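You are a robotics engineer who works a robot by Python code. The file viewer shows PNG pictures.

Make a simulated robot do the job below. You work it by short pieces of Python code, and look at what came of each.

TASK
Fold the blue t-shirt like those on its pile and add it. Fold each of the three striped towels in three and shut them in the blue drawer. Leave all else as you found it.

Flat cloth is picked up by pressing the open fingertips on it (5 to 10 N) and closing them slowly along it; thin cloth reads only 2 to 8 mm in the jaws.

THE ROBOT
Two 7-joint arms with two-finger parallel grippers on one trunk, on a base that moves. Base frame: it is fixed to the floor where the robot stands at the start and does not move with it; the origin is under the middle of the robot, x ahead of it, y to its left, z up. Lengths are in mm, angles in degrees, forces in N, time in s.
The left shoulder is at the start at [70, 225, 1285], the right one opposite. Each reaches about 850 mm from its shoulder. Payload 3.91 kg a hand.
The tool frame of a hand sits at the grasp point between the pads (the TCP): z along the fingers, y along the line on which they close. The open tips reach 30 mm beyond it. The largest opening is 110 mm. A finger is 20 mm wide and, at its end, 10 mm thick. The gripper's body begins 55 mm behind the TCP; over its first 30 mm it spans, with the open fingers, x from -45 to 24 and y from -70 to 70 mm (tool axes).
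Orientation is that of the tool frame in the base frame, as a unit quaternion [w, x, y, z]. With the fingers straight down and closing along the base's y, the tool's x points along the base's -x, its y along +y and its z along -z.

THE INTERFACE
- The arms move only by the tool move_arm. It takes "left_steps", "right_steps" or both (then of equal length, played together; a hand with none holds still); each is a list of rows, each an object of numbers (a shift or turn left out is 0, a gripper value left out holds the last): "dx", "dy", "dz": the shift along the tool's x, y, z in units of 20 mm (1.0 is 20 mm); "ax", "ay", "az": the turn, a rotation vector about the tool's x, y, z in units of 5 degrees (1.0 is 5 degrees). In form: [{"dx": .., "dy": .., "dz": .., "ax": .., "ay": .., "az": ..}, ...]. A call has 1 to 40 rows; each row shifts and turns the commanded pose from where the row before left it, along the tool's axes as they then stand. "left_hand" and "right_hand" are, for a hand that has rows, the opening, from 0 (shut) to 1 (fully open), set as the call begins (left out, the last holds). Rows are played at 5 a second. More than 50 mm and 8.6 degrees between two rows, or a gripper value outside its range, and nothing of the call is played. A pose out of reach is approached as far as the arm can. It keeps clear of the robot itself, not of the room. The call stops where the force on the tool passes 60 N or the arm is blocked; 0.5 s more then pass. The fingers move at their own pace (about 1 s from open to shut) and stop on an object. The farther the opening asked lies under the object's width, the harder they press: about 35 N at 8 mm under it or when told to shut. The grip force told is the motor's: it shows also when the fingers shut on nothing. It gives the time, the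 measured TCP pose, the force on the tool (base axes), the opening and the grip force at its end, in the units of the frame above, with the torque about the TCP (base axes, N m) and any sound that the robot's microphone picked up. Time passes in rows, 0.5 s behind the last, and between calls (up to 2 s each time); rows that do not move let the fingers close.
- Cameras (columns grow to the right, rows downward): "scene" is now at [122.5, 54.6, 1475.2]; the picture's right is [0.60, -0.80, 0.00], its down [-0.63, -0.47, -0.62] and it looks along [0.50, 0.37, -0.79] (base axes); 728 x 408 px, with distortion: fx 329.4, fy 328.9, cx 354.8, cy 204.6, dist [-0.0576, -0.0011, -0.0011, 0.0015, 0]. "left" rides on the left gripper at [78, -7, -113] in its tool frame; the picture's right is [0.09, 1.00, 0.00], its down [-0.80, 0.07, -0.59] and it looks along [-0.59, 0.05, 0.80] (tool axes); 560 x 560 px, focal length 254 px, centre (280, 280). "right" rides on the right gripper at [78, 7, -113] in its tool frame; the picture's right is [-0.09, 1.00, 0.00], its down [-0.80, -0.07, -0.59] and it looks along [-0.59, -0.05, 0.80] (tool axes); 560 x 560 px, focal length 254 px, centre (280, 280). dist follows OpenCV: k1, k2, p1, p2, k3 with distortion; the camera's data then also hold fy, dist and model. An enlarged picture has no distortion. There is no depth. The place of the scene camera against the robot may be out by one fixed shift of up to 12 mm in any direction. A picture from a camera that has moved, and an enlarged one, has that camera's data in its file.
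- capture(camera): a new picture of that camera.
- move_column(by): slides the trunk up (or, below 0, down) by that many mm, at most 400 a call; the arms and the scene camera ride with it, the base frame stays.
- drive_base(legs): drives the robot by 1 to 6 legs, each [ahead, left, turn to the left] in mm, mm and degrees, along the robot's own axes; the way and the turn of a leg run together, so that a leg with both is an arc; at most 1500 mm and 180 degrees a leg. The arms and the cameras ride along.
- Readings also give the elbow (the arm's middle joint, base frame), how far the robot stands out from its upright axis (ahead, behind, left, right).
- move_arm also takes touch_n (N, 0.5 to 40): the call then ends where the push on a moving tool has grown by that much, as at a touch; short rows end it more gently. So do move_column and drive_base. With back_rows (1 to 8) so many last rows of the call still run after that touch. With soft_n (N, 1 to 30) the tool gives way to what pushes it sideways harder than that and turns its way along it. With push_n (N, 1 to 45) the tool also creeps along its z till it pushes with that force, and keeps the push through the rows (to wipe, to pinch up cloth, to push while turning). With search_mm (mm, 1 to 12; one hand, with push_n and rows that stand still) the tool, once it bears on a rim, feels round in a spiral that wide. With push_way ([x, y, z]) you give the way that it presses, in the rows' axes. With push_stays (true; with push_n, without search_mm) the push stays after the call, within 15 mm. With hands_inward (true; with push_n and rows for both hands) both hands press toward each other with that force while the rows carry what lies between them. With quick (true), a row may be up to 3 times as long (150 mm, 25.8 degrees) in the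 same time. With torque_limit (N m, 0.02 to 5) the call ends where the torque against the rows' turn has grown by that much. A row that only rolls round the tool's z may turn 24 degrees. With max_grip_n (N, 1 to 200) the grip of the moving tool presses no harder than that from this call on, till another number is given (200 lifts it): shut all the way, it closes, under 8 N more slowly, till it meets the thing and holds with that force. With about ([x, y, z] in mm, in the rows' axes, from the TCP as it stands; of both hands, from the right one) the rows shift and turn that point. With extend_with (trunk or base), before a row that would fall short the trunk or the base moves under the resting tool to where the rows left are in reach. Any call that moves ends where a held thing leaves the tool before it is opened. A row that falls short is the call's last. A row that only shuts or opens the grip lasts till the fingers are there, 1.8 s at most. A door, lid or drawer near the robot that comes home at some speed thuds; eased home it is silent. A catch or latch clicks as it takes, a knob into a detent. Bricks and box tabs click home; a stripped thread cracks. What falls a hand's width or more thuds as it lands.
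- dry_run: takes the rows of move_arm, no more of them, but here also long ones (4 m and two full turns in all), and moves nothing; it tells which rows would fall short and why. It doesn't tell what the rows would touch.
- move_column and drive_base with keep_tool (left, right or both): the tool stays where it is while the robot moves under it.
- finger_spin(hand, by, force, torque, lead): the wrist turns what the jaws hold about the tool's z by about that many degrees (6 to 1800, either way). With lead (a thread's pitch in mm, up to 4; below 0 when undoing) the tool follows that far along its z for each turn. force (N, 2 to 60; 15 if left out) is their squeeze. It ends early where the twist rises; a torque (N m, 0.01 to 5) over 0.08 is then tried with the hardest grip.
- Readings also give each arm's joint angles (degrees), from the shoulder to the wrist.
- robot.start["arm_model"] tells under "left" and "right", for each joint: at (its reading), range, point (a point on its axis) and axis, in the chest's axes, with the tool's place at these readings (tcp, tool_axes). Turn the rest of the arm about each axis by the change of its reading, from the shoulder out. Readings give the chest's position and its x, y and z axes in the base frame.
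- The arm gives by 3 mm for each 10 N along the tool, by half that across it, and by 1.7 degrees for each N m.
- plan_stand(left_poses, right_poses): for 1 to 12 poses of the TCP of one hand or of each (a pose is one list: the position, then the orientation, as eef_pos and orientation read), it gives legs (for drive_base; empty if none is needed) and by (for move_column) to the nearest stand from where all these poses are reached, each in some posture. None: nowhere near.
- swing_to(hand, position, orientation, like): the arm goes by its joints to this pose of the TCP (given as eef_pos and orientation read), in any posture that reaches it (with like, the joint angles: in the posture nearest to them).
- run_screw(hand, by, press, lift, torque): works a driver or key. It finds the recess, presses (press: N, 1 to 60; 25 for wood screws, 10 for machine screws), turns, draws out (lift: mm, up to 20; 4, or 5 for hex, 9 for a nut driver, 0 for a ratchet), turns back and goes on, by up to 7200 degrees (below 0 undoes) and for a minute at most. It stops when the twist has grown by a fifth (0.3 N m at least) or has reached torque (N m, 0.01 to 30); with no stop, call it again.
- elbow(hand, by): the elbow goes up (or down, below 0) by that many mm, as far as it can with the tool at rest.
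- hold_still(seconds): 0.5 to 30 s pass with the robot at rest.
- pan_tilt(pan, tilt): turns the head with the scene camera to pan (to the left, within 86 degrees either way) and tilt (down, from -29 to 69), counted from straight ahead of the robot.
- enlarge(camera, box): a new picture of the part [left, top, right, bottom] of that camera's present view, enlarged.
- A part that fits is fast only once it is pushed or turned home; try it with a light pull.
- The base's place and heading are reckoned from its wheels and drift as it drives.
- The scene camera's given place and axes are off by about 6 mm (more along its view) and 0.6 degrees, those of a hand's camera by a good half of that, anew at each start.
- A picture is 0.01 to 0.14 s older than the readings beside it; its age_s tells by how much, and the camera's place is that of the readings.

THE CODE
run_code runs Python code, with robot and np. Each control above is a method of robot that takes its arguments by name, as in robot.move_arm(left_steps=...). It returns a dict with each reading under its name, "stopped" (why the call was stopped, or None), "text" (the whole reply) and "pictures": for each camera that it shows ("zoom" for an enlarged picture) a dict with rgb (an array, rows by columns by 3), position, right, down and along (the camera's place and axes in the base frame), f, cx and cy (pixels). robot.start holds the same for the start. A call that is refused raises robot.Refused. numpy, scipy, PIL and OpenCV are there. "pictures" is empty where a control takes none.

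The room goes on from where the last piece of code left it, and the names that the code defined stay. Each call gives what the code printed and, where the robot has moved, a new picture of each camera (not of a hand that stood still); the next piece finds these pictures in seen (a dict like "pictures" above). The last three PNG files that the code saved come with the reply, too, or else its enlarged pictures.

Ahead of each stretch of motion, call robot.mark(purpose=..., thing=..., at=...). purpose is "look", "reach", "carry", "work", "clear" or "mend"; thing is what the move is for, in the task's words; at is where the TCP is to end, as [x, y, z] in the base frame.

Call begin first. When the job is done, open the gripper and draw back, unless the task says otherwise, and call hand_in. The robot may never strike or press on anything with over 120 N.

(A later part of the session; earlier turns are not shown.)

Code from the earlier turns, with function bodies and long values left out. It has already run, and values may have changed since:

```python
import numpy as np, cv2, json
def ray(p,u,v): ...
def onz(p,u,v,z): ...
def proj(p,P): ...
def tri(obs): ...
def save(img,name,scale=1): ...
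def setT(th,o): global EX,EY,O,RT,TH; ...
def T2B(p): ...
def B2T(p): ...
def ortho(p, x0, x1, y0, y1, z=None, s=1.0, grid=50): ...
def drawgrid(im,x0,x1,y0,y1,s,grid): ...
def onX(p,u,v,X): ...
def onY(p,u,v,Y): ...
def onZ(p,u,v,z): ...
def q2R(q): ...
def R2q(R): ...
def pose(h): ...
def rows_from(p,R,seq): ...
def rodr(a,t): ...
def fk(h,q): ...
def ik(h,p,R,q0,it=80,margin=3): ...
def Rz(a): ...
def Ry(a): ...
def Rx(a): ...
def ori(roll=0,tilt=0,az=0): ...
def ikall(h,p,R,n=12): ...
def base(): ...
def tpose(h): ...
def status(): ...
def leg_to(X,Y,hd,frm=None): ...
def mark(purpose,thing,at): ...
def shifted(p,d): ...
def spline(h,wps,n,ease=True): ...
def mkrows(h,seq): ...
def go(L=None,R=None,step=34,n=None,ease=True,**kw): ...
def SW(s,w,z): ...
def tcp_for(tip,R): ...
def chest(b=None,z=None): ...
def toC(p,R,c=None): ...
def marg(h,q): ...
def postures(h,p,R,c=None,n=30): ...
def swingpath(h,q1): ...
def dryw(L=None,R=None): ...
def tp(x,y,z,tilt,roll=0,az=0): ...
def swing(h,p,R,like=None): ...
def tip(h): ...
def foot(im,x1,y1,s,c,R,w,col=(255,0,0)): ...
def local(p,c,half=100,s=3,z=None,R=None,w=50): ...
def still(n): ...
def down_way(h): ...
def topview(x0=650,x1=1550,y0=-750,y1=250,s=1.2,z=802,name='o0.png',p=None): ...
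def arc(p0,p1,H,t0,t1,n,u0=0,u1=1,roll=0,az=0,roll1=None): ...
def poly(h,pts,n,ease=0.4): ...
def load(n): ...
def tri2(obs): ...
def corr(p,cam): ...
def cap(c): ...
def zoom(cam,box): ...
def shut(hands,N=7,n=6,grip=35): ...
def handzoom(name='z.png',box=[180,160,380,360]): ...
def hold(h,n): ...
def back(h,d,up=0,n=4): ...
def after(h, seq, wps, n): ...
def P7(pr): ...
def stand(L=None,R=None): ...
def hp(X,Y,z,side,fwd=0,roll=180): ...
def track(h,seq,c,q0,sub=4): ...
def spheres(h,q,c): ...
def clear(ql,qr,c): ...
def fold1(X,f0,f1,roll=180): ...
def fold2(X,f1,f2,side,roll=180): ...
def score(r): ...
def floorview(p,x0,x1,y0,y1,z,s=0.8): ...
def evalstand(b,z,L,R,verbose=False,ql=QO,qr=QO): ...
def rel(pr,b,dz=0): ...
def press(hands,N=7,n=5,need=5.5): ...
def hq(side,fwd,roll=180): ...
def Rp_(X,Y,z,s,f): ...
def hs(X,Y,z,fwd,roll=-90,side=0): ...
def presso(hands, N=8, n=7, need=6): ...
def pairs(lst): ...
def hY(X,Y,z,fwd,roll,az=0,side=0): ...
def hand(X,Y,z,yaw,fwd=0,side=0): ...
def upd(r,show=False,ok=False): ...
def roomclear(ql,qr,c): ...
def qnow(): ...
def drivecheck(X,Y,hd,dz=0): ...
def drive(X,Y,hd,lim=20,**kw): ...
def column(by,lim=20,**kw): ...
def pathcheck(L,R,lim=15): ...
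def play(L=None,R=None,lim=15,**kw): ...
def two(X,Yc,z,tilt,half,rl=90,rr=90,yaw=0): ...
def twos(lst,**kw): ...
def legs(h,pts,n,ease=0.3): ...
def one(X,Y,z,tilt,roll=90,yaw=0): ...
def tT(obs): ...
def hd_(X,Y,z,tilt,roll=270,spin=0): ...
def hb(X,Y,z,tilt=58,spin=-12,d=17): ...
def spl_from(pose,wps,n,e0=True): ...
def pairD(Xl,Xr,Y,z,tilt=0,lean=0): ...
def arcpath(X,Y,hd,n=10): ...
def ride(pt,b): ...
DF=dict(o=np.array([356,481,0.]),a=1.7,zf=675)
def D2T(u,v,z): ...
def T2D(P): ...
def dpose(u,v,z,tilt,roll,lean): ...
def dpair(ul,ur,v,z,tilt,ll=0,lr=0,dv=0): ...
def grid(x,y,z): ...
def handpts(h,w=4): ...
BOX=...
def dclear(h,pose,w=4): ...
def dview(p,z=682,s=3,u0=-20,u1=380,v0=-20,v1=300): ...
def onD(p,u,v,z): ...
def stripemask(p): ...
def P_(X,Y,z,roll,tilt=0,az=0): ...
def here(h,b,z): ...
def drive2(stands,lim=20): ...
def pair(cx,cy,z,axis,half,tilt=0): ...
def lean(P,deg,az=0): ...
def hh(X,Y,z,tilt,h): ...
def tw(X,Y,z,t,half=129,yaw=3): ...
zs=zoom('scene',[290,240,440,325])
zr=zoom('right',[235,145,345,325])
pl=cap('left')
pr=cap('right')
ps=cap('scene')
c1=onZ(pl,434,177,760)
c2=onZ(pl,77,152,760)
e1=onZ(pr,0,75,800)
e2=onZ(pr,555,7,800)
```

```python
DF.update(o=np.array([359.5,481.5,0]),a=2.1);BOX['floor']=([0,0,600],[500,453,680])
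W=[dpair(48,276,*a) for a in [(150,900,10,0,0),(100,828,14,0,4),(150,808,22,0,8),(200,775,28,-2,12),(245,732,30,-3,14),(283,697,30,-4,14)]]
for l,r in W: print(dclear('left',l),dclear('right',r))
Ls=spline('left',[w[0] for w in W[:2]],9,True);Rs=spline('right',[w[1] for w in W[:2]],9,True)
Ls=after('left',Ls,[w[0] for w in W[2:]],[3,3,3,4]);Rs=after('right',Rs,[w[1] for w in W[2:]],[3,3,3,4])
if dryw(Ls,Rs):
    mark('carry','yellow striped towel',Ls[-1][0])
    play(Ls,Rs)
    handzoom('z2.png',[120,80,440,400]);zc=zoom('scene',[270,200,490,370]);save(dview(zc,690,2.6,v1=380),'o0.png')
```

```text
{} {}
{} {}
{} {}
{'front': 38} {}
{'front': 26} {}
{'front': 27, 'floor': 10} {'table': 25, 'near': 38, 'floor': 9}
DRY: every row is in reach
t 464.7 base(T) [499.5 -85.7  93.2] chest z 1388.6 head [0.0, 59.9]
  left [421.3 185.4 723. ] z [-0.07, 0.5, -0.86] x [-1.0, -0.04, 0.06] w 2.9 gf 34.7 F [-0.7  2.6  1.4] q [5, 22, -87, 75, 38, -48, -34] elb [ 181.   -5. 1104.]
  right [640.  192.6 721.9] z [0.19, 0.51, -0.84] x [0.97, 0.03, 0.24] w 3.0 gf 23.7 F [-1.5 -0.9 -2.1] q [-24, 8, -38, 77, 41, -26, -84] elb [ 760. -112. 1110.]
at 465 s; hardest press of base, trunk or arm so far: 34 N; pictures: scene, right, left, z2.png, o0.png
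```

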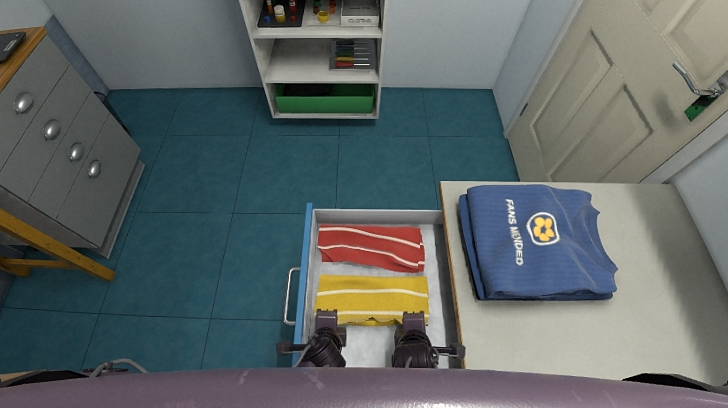

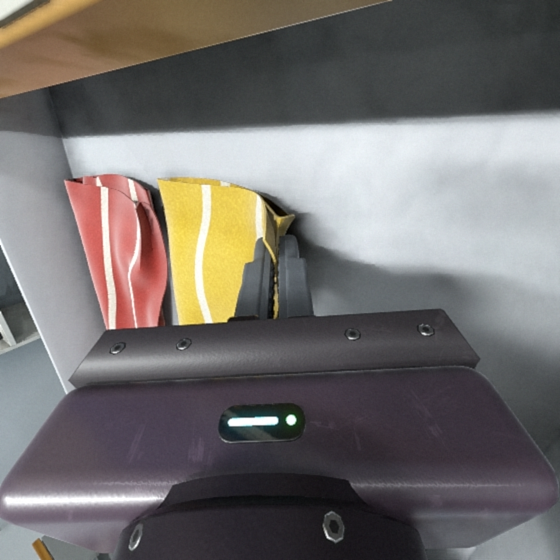

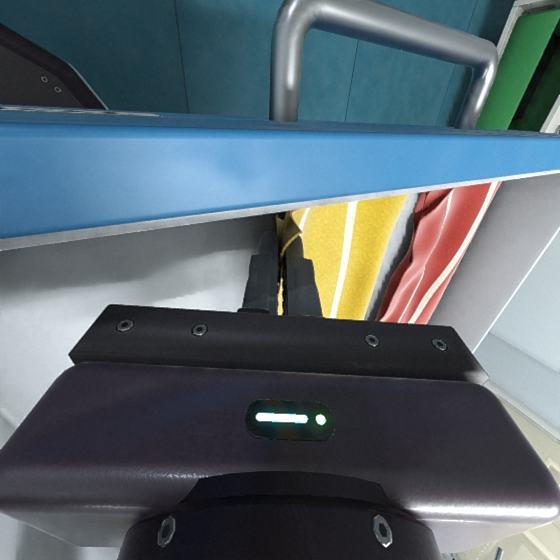

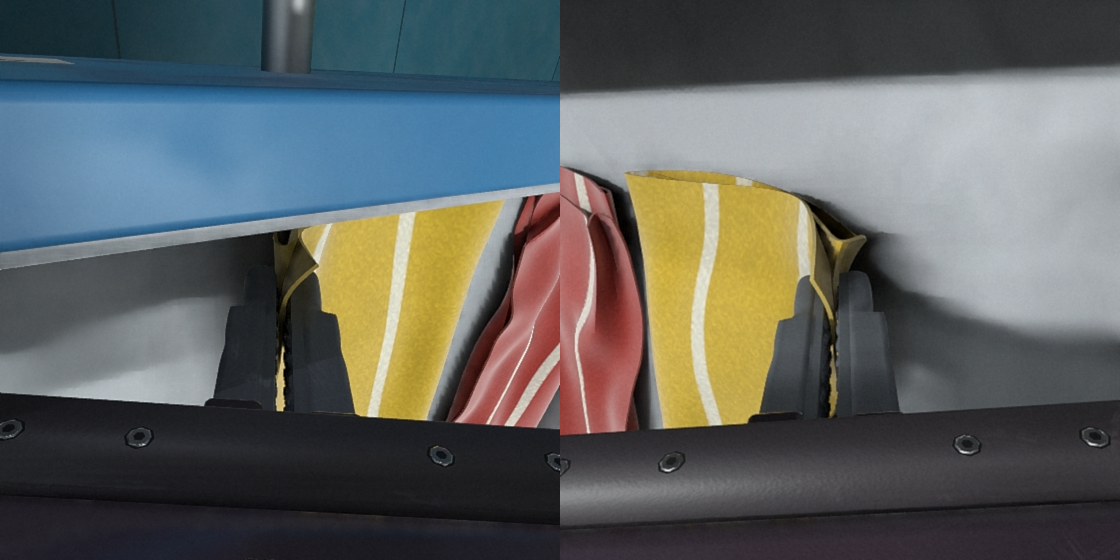

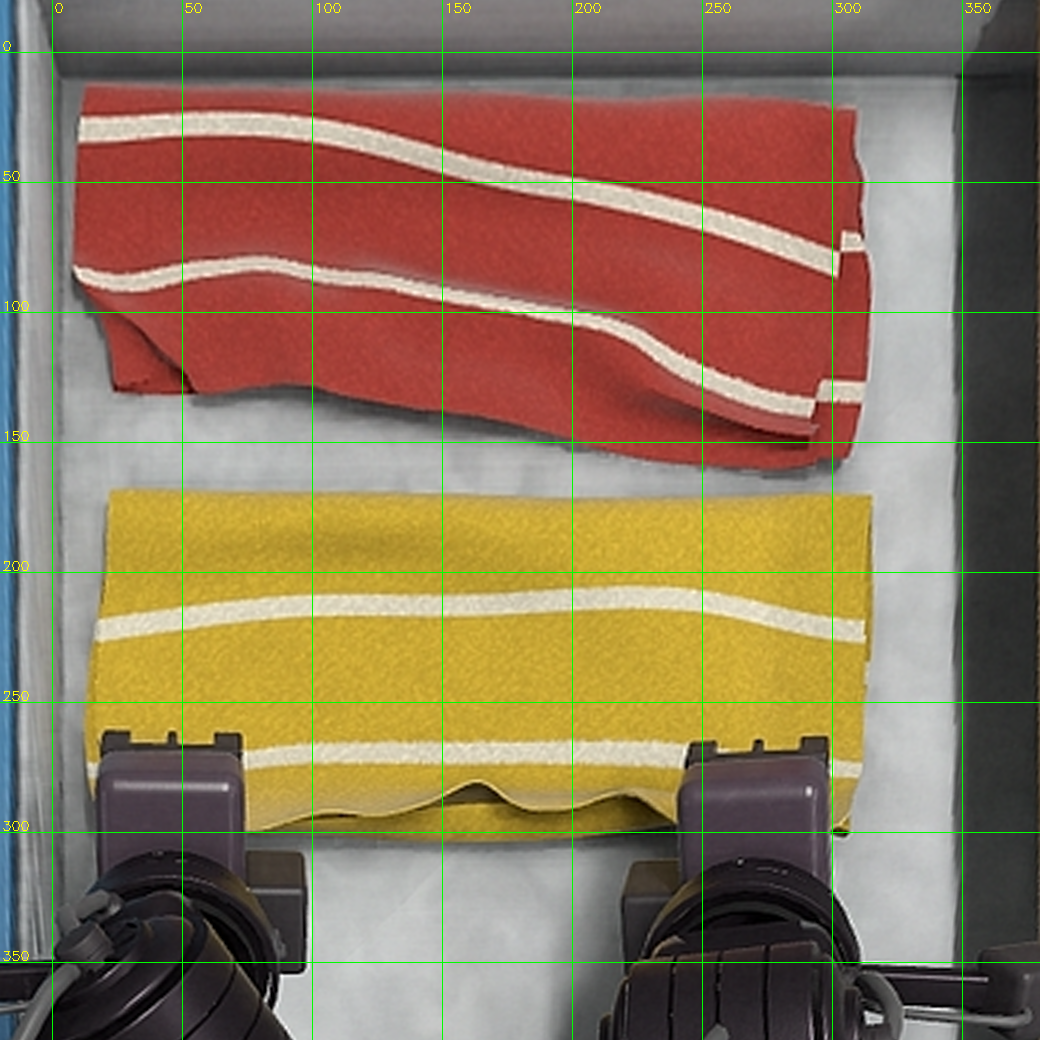

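```python
W=[dpair(48,276,*a) for a in [(286,697,31,-4,14),(322,695,31,-4,14),(335,735,22,-2,12),(335,830,10,0,2)]]
for l,r in W: print(dclear('left',l,22),dclear('right',r,22))
Ls=after('left',hold('left',1),[w[0] for w in W],[3,4,3,4]);Rs=after('right',hold('right',1),[w[1] for w in W],[3,4,3,4])
mark('clear','yellow striped towel',Ls[-1][0])
play(Ls,Rs,lg=0.19,rg=0.19)
zc=zoom('scene',[270,200,490,370]);save(dview(zc,690,2.6,v1=380),'o0.png')
handzoom('z.png',[100,60,460,420])
```

```text
{'front': 27, 'near': 35, 'floor': 6} {'table': 23, 'near': 33, 'floor': 4}
{'front': 27, 'near': 9, 'floor': 4} {'table': 21, 'near': -1, 'floor': 2}
{'front': 29, 'near': 27} {'near': 22}
{} {}
t 469.1 base(T) [499.5 -85.7  93.2] chest z 1388.8 head [0.0, 59.9]
  left [419.8 144.2 859.7] z [-0.01, 0.17, -0.99] x [-1.0, -0.04, 0.0] w 20.8 gf 0.1 F [-0.5 -0.3  0.3] q [-11, 33, -59, 114, 11, -75, -37] elb [ 126.  -77. 1132.]
  right [647.9 152.  860.3] z [0.03, 0.17, -0.98] x [1.0, 0.04, 0.03] w 21.0 gf 0.0 F [ 1.1 -0.7  0.3] q [-40, 14, -28, 118, 35, -65, -93] elb [ 799. -176. 1153.]
at 469 s; hardest press of base, trunk or arm so far: 34 N; pictures: scene, right, left, o0.png, z.png
```

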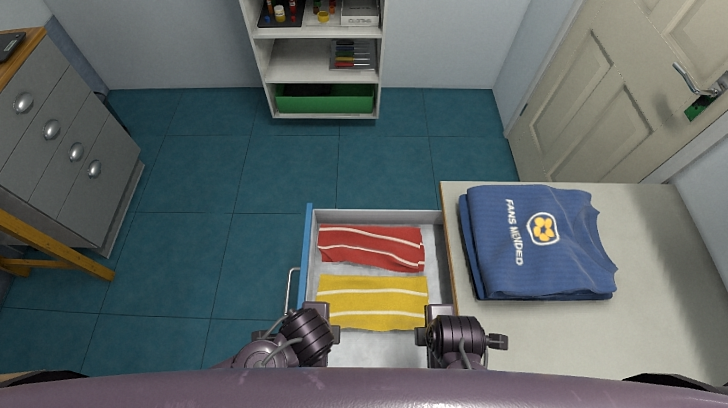

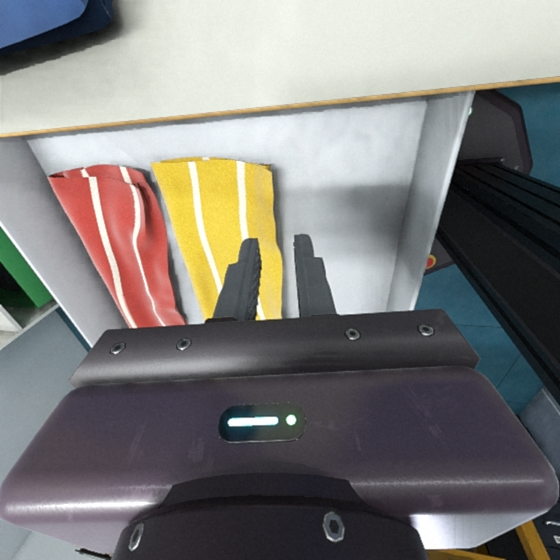

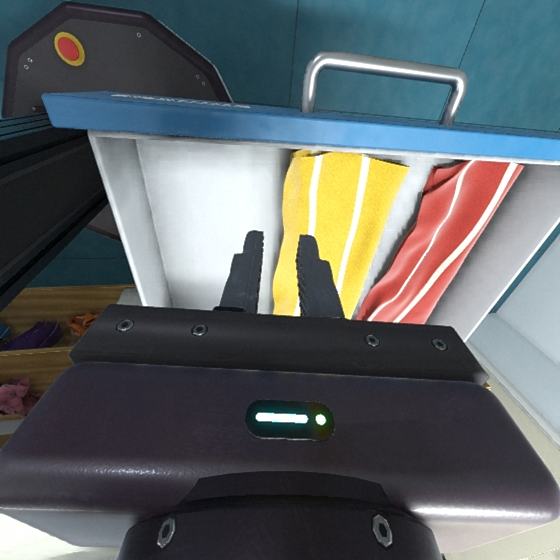

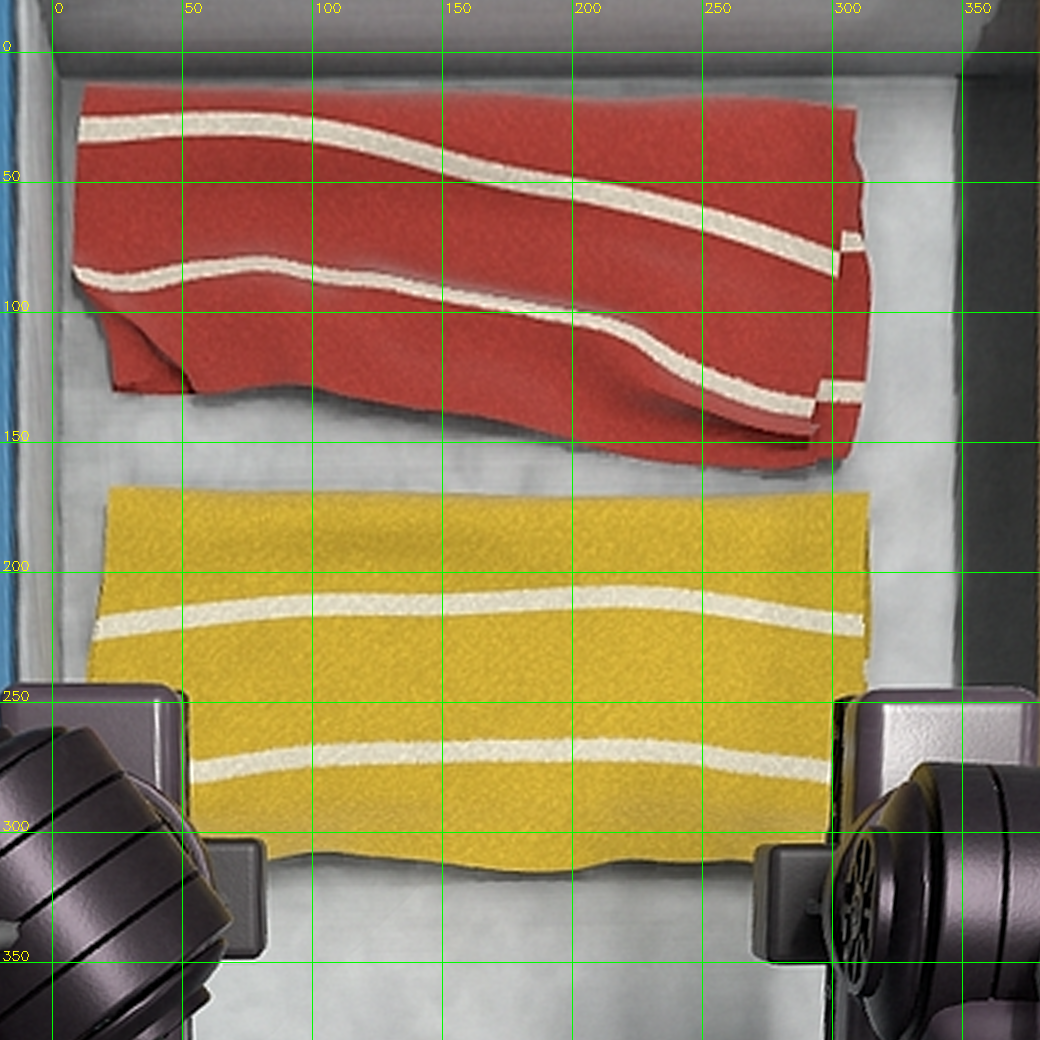

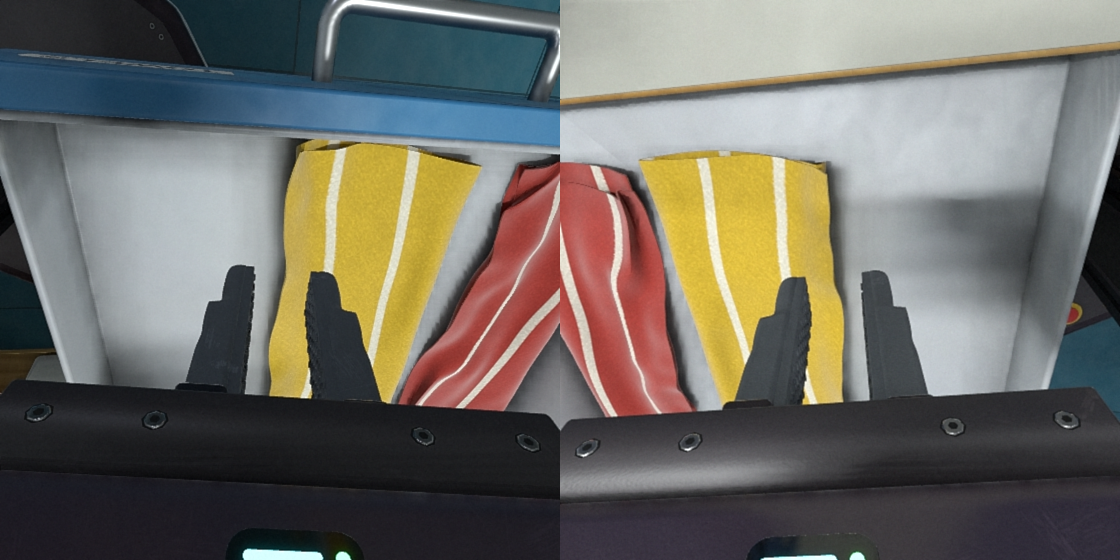

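```python
ql,qr=qnow()
def Lp(X,Y,z,side,fwd=2,roll=270):
    R=Rx(-side)@ori(roll,fwd);return (tcp_for([X,Y,z],R),R)
print(Lp(1205,-915,803,15)[1].round(2))
for b in [(640,-580,-50),(660,-580,-45),(660,-600,-55),(670,-560,-60),(670,-620,-40),(650,-620,-50)]:
  for z in(1250,1300,1388):
    L=[here('left',b,z),Lp(1050,-820,900,15,10),Lp(1205,-915,850,12),Lp(1205,-915,803,12),Lp(1100,-850,880,15,15)]
    R=[here('right',b,1388)]*5
    print(b,z,evalstand(b,z,L,R,ql=ql,qr=qr))
```

```text
[[ 0.   1.   0. ]
 [ 1.   0.  -0.3]
 [-0.3  0.  -1. ]]
(640, -580, -50) 1250 [0, 0, 13, 3, 131, 7, -18, 123, 210]
(640, -580, -50) 1300 [0, 0, 19, 10, 128, 5, 49, 123, 199]
(640, -580, -50) 1388 [0, 0, 23, 25, 121, 11, 49, 123, 157]
(660, -580, -45) 1250 [0, 0, 13, 3, 131, 7, -42, 123, 208]
(660, -580, -45) 1300 [0, 0, 16, 10, 128, 5, 49, 123, 189]
(660, -580, -45) 1388 [0, 0, 20, 25, 121, 11, 49, 123, 146]
(660, -600, -55) 1250 [0, 0, 11, 3, 131, 7, -11, 123, 194]
(660, -600, -55) 1300 [0, 0, 16, 10, 128, 5, 47, 123, 174]
(660, -600, -55) 1388 [0, 0, 24, 25, 121, 11, 47, 123, 143]
(670, -560, -60) 1250 [0, 0, 13, 3, 131, 7, 49, 123, 181]
(670, -560, -60) 1300 [0, 0, 18, 10, 128, 5, 49, 123, 159]
(670, -560, -60) 1388 [0, 0, 25, 25, 121, 11, 49, 123, 126]
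(670, -620, -40) 1250 [0, 0, 14, 3, 131, 7, -104, 123, 209]
(670, -620, -40) 1300 [0, 0, 15, 10, 128, 3, 2, 123, 189]
(670, -620, -40) 1388 [0, 0, 18, 25, 121, 6, 25, 123, 151]
(650, -620, -50) 1250 [0, 0, 12, 3, 131, 7, -58, 123, 209]
(650, -620, -50) 1300 [0, 0, 18, 10, 128, 5, 30, 123, 190]
(650, -620, -50) 1388 [0, 0, 23, 25, 121, 11, 30, 123, 158]
at 469 s; hardest press of base, trunk or arm so far: 34 N; pictures: none, as the robot has not moved
```

```python
mark('reach','white striped towel',[880,-680,860])
drive2([(520,-290,20),(650,-560,-48)])
zw=zoom('scene',[240,130,380,220]);save(zw['rgb'],'z.png',2)
```

```text
clearance wall,back,shelf,mast-table,mast-drawer,base-shelves,dumbbell [ 91. 391. 165.  38. 151.  87. 109.]
t 476.1 base(T) [ 620.6 -557.9  -53.1] chest z 1388.8 head [0.0, 59.9]
  left [ 819.5 -700.3  859.3] z [0.11, -0.14, -0.98] x [0.81, 0.59, 0.0] w 20.8 gf 0.0 F [ 2.1 -0.3  2.5] q [-11, 34, -59, 114, 11, -75, -37] elb [ 939. -354. 1132.]
  right [ 635.9 -834.7  859.6] z [0.07, -0.16, -0.98] x [-0.8, -0.59, 0.03] w 21.0 gf 0.0 F [-0.7  2.5  0.2] q [-40, 14, -28, 118, 35, -64, -93] elb [ 326. -648. 1153.]
at 476 s; hardest press of base, trunk or arm so far: 34 N; pictures: scene, right, left, z.png
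```

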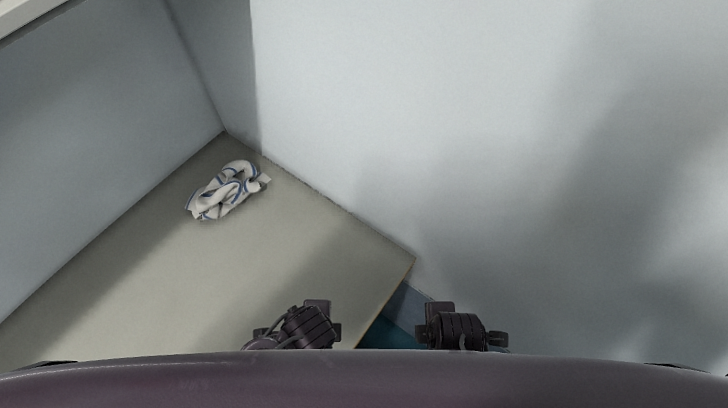

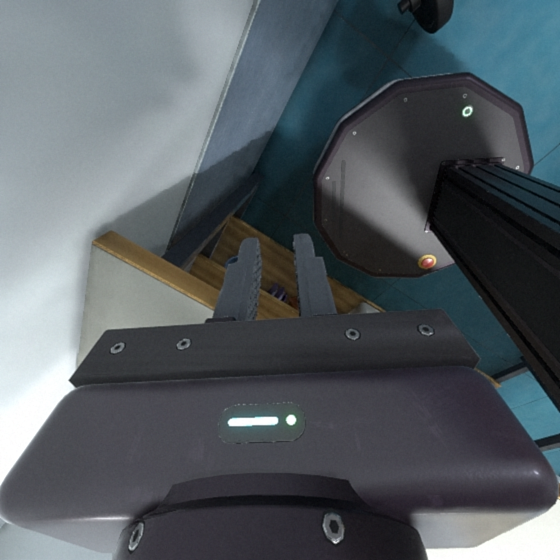

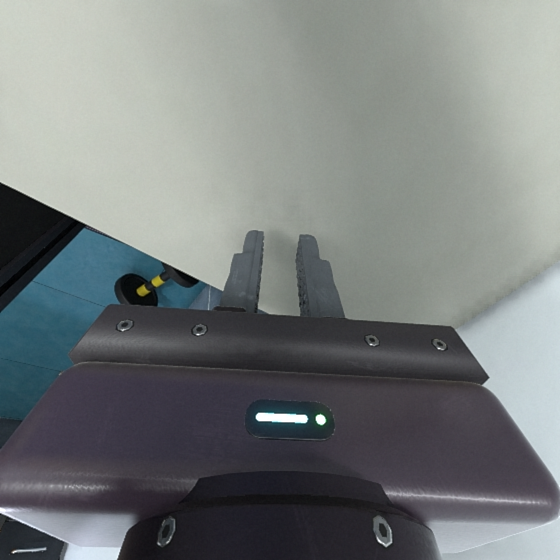

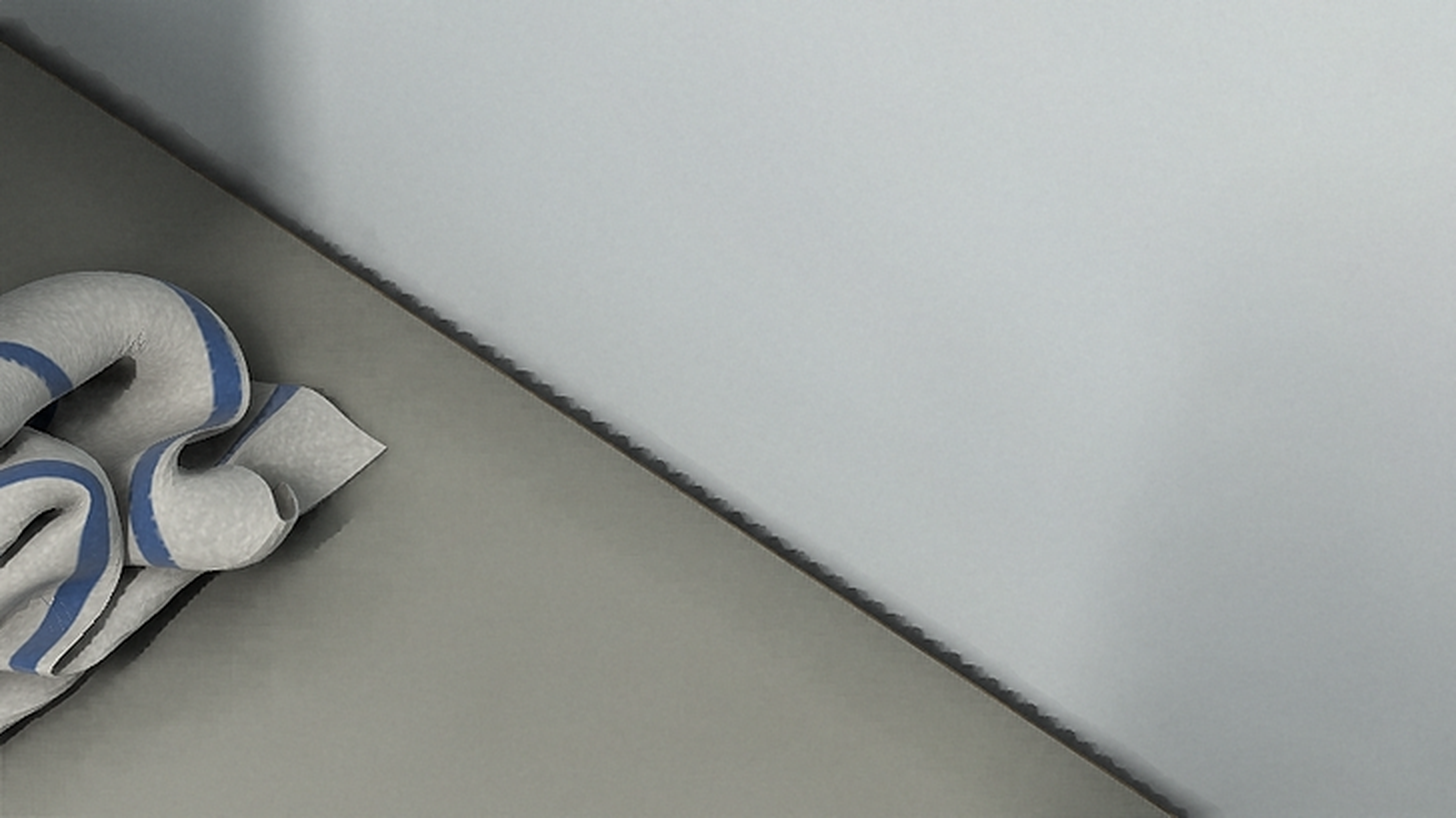

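```python
zw=zoom('scene',[168,150,290,226]);save(zw['rgb'],'z.png',2);Zw2=zw
topview(1140,1400,-1000,-680,s=3.2,z=803,p=zw)
ps=cap('scene');print('table corner',onZ(ps,416,257,800),'wall line',onZ(ps,262,155,800),onZ(ps,224,130,800),'edge',onZ(ps,354,348,800))
```

```text
table corner [ 749.8 -978.8  800. ] wall line [1283.7 -977.9  800. ] [1453.1 -976.7  800. ] edge [ 745.6 -718.5  800. ]
at 476 s; hardest press of base, trunk or arm so far: 34 N; pictures: z.png, o0.png
```

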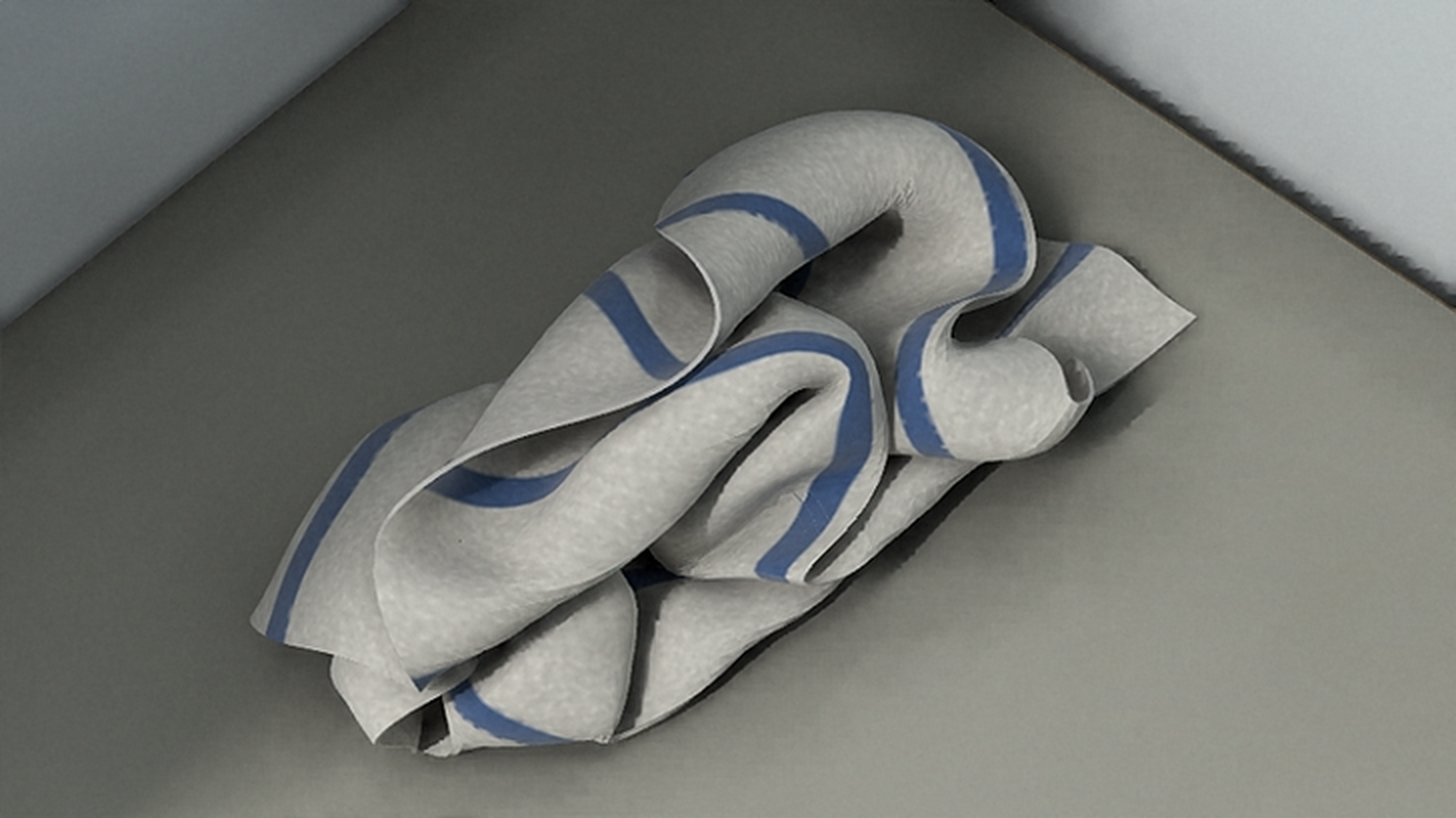

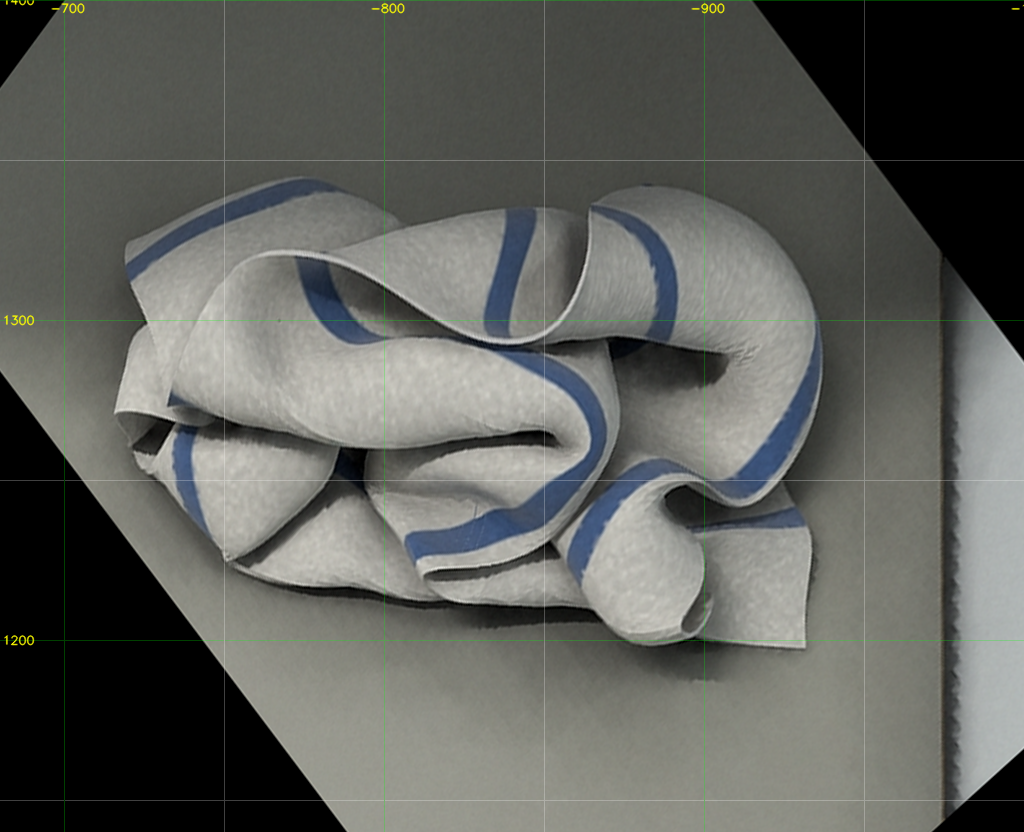

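```python
ql,qr=qnow()
L=[Lp(1060,-830,960,14,12)]
print(evalstand(base(),1388,L,[tpose('right')],True,ql,qr))
mark('reach','white striped towel',Lp(1195,-912,850,8)[0])
go(L,n=11,lg=0.365)
column(-90)
ql,qr=qnow();L=[Lp(1150,-885,870,10,5),Lp(1196,-912,848,8),Lp(1202,-917,803,8)]
print(evalstand(base(),1299,L,[tpose('right')]*3,True,ql,qr))
```

```text
[ -4.   5. -10. 111.   5. -88. -29.] 0 [-38.  17. -30. 118.  34. -66. -90.] 0 [257.  17.  94. 290. 169.]
[0, 0, 27, 26, 257, 17, 94, 290, 169]
t 478.8 base(T) [ 620.6 -558.   -53.1] chest z 1388.8 head [0.0, 59.9]
  left [1054.1 -823.   988. ] z [0.21, -0.23, -0.95] x [-0.0, 0.97, -0.24] w 39.9 gf 0.2 F [ 0.5 -0.1  0.6] q [-4, 7, -13, 111, 11, -88, -31] elb [ 868. -458. 1090.]
  right [ 636.1 -834.6  859.7] z [0.07, -0.16, -0.98] x [-0.8, -0.59, 0.03] w 21.0 gf 0.1 F [-0.7  2.8  0.3] q [-40, 14, -28, 118, 35, -64, -93] elb [ 326. -648. 1153.]
column clearance [ 94.5 292.3 211.7]
t 480.4 base(T) [ 620.7 -558.   -53.1] chest z 1298.8 head [0.0, 59.9]
  left [1053.7 -822.7  898.7] z [0.21, -0.23, -0.95] x [-0.0, 0.97, -0.24] w 39.9 gf 0.0 F [0.6 0.2 2.1] q [-4, 6, -12, 111, 7, -88, -29] elb [ 866. -458. 1000.]
  right [ 635.4 -834.   769.9] z [0.07, -0.16, -0.98] x [-0.8, -0.59, 0.03] w 21.0 gf 0.0 F [-0.7  2.7 -0.5] q [-40, 14, -28, 118, 35, -64, -93] elb [ 325. -648. 1064.]
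[ 19.  -2.   4.  85.  -1. -92. -38.] 0 [-38.  17. -30. 117.  34. -66. -90.] 0 [261.  18.  71. 185. 198.]
[ 31.  -0.   8.  64.  -5. -88. -38.] 0 [-37.  21. -32. 118.  30. -67. -82.] 0 [280.  19.  37. 132. 208.]
[ 34.   1.   7.  53.  -8. -79. -36.] 0 [-36.  24. -33. 118.  27. -67. -75.] 0 [290.  21.  32. 126. 212.]
[0, 0, 21, 26, 261, 18, 32, 126, 198]
at 480 s; hardest press of base, trunk or arm so far: 34 N; pictures: scene, right, left
```

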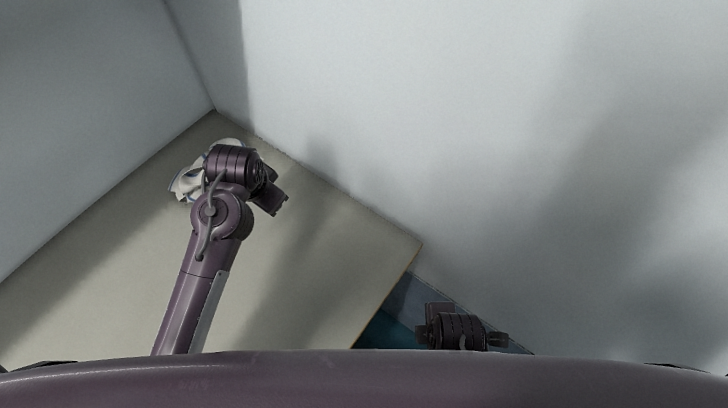

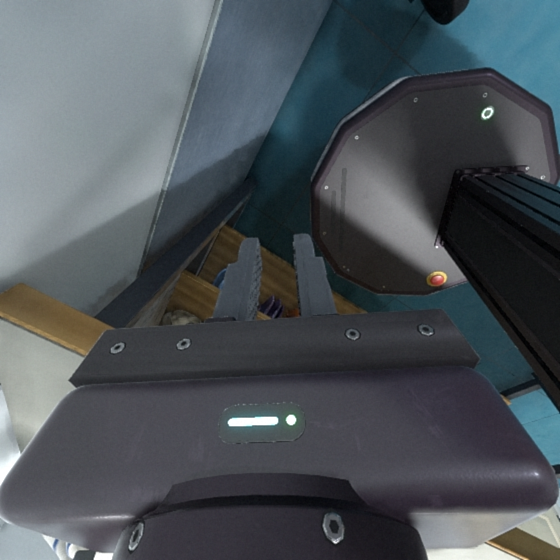

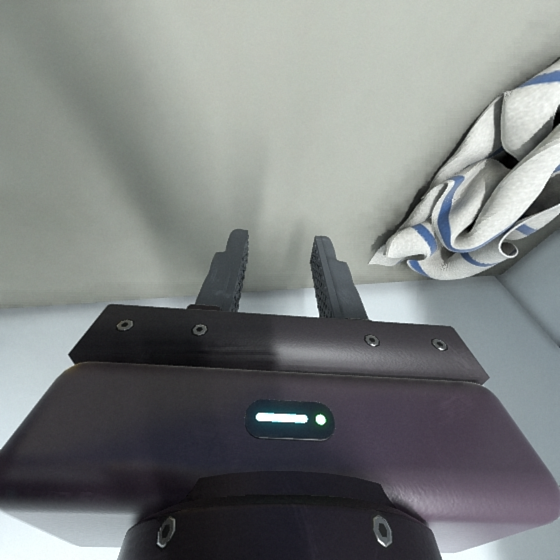

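```python
pl=cap('left');print('corner',onZ(pl,368.5,263.5,802),'wall',[onZ(pl,u,v,800).round() for u,v in[(20,308),(280,290),(420,281),(495,276)]])
mark('reach','white striped towel',Lp(1188,-912,846,9)[0])
go([Lp(1140,-885,868,11,5),Lp(1186,-912,846,9)],n=7)
zl=zoom('left',[210,130,450,370]);save(zl['rgb'],'z.png',1.8)
pl=cap('left');a=local(pl,[1202,-917,0],half=70,s=5,z=802,R=Lp(1202,-917,803,8)[1],w=40);save(a,'o0.png')
```

```text
corner [1195.4 -925.1  802. ] wall [array([ 820., -972.,  800.]), array([1093., -970.,  800.]), array([1299., -970.,  800.]), array([1435., -969.,  800.])]
path clearance (wall, back, shelf) [ 40.4 142.2 200.5]
t 482.3 base(T) [ 620.7 -558.   -53.1] chest z 1298.8 head [0.0, 59.9]
  left [1185.1 -906.7  875.2] z [0.03, -0.16, -0.99] x [0.0, 0.99, -0.16] w 39.9 gf 0.0 F [0.9 0.3 3.1] q [28, -2, 7, 68, -1, -88, -42] elb [ 935. -609. 1045.]
  right [ 635.8 -834.2  769.6] z [0.07, -0.16, -0.98] x [-0.8, -0.59, 0.04] w 21.0 gf 0.1 F [-0.6  2.9 -0.7] q [-40, 15, -28, 118, 35, -64, -93] elb [ 325. -648. 1064.]
at 482 s; hardest press of base, trunk or arm so far: 34 N; pictures: scene, left, z.png, o0.png
```

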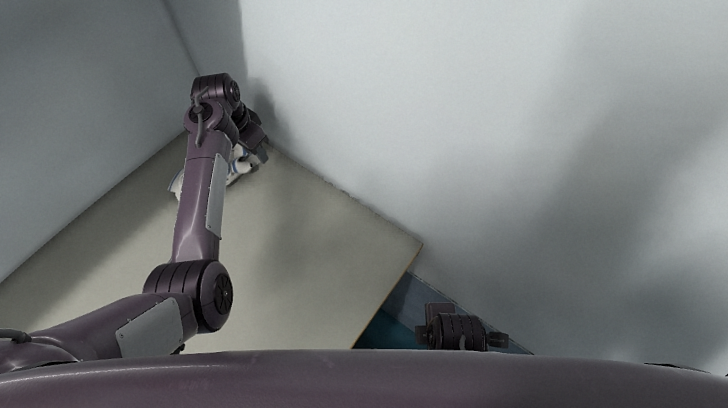

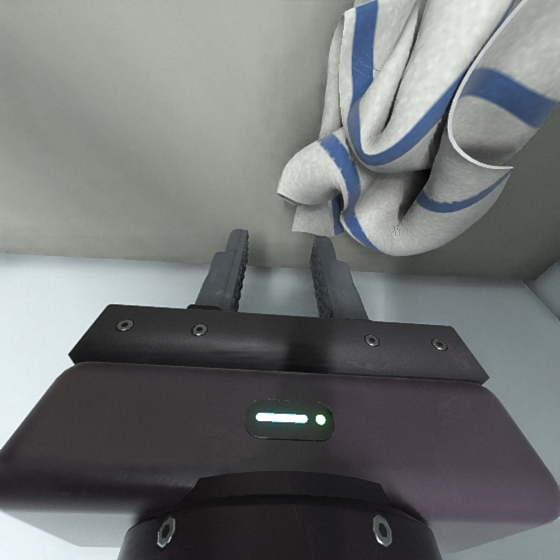

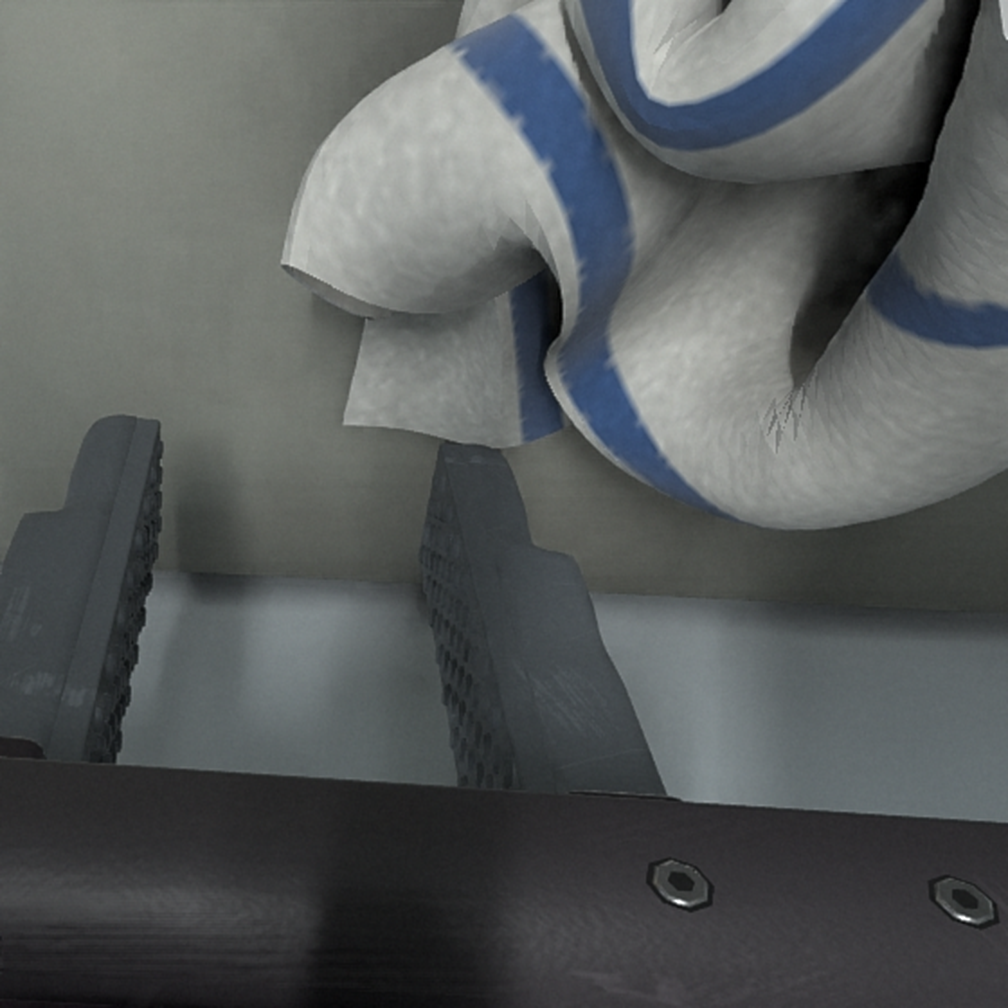

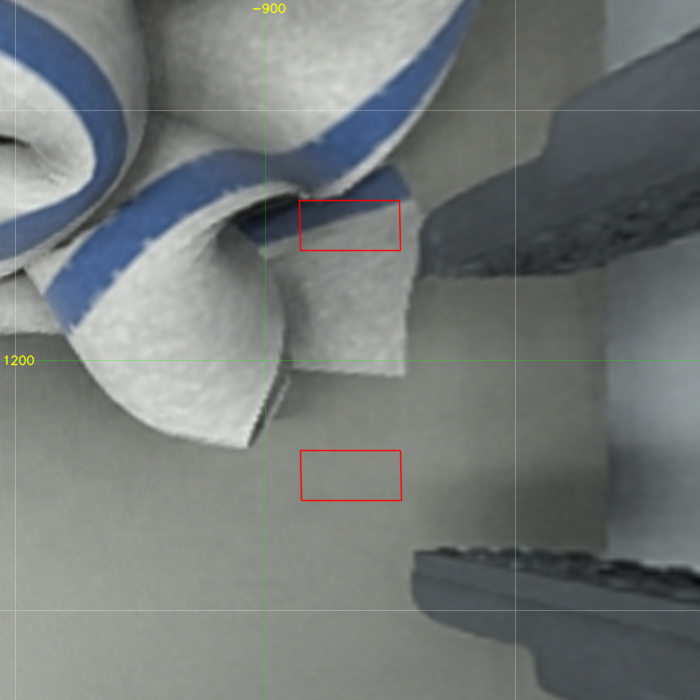

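```python
G=Lp(1203,-915,806,6.5,1.8)
mark('reach','white striped towel',G[0])
go([Lp(1198,-915,826,7.5,2),G],n=5,show=False)
press(['left'],8,5,6)
zl=zoom('left',[200,150,380,330])
shut(['left'],7,6,45)
save(np.hstack([zl['rgb'],zoom('left',[200,150,380,330])['rgb']]),'z2.png',1.3)
```

```text
path clearance (wall, back, shelf) [ 27.8 124.8 210.6]
press [6.7] [array([1202.8, -916. ,  801.9])]
t 487.1 base(T) [ 620.6 -558.   -53.1] chest z 1299.7 head [0.0, 59.9]
  left [1202.6 -912.7  832.4] z [0.04, -0.12, -0.99] x [-0.0, 0.99, -0.12] w 1.8 gf 34.7 F [ 0.7 -1.8  5.8] q [34, 0, 6, 54, 4, -80, -46] elb [ 953. -623. 1061.]
  right [ 635.5 -834.1  769.5] z [0.07, -0.16, -0.98] x [-0.8, -0.59, 0.03] w 21.0 gf 0.0 F [-0.4  3.1 -1.2] q [-40, 14, -28, 118, 35, -64, -93] elb [ 326. -647. 1065.]
left tip [1203.8 -916.3  802.6]
at 487 s; hardest press of base, trunk or arm so far: 34 N; pictures: scene, left, z2.png
```

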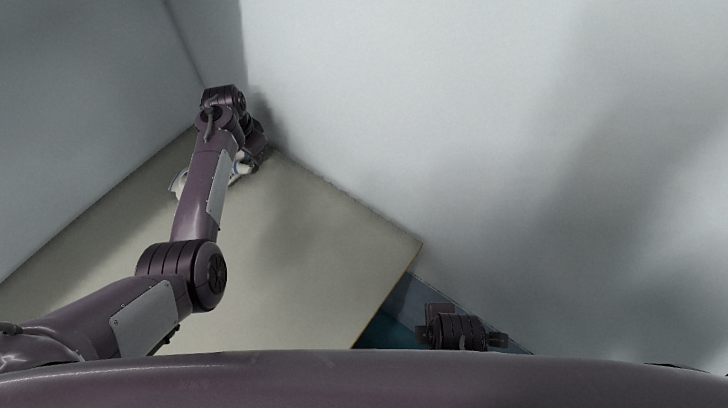

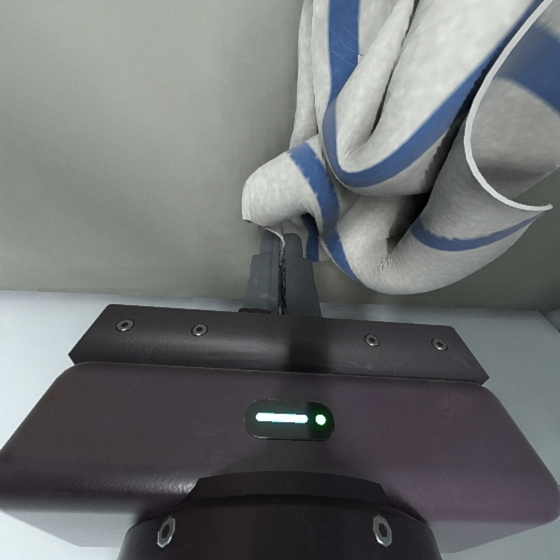

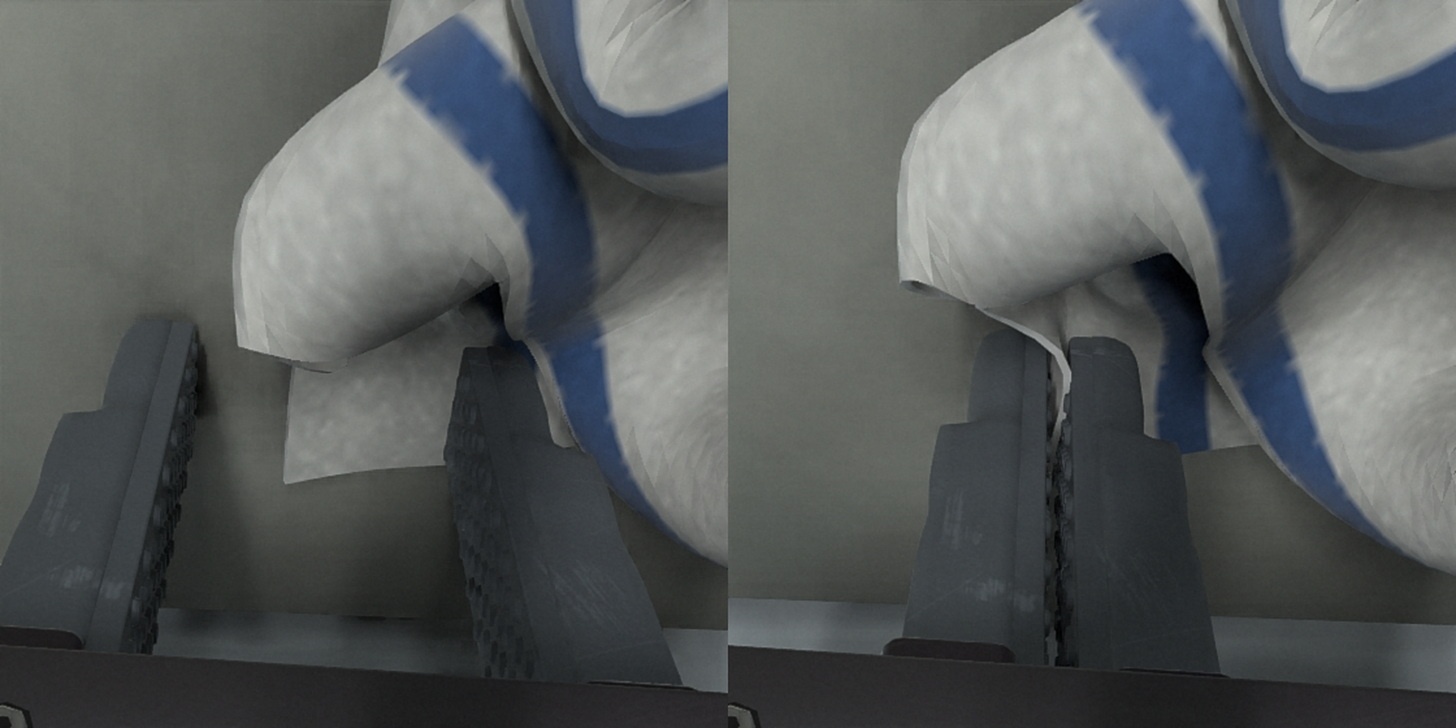

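```python
mark('carry','white striped towel',[1010,-790,960])
go([Lp(1170,-900,830,9,10),Lp(1090,-850,880,14,18),Lp(1020,-800,930,20,22)],n=10)
column(90)
ps=cap('scene');save(ps['rgb'],'s.png',2)
```

```text
path clearance (wall, back, shelf) [ 36.2 143.4 211.4]
t 489.6 base(T) [ 620.6 -558.   -53.1] chest z 1299.7 head [0.0, 59.9]
  left [1008.8 -790.   955.3] z [0.37, -0.31, -0.87] x [0.0, 0.94, -0.34] w 1.8 gf 35.3 F [ 2.9 -1.   0.3] q [-4, 32, -35, 129, 24, -89, -13] elb [ 963. -385. 1040.]
  right [ 636.1 -834.1  770. ] z [0.07, -0.16, -0.98] x [-0.8, -0.59, 0.04] w 21.0 gf 0.0 F [-0.7  2.8 -1.1] q [-40, 14, -28, 118, 35, -64, -93] elb [ 327. -648. 1064.]
column clearance [ 95.6 354.6 172.3]
t 491.4 base(T) [ 620.6 -558.   -53.1] chest z 1388.5 head [0.0, 59.9]
  left [1008.9 -790.  1044.8] z [0.37, -0.31, -0.88] x [-0.0, 0.94, -0.34] w 1.8 gf 34.7 F [1.4 0.7 2.8] q [-4, 33, -35, 129, 25, -89, -14] elb [ 964. -385. 1129.]
  right [ 636.4 -834.2  859.4] z [0.07, -0.16, -0.98] x [-0.8, -0.59, 0.04] w 21.0 gf 0.1 F [-0.9  2.1 -0.1] q [-40, 14, -28, 118, 35, -64, -93] elb [ 326. -648. 1153.]
at 492 s; hardest press of base, trunk or arm so far: 34 N; pictures: scene, right, left, s.png
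```

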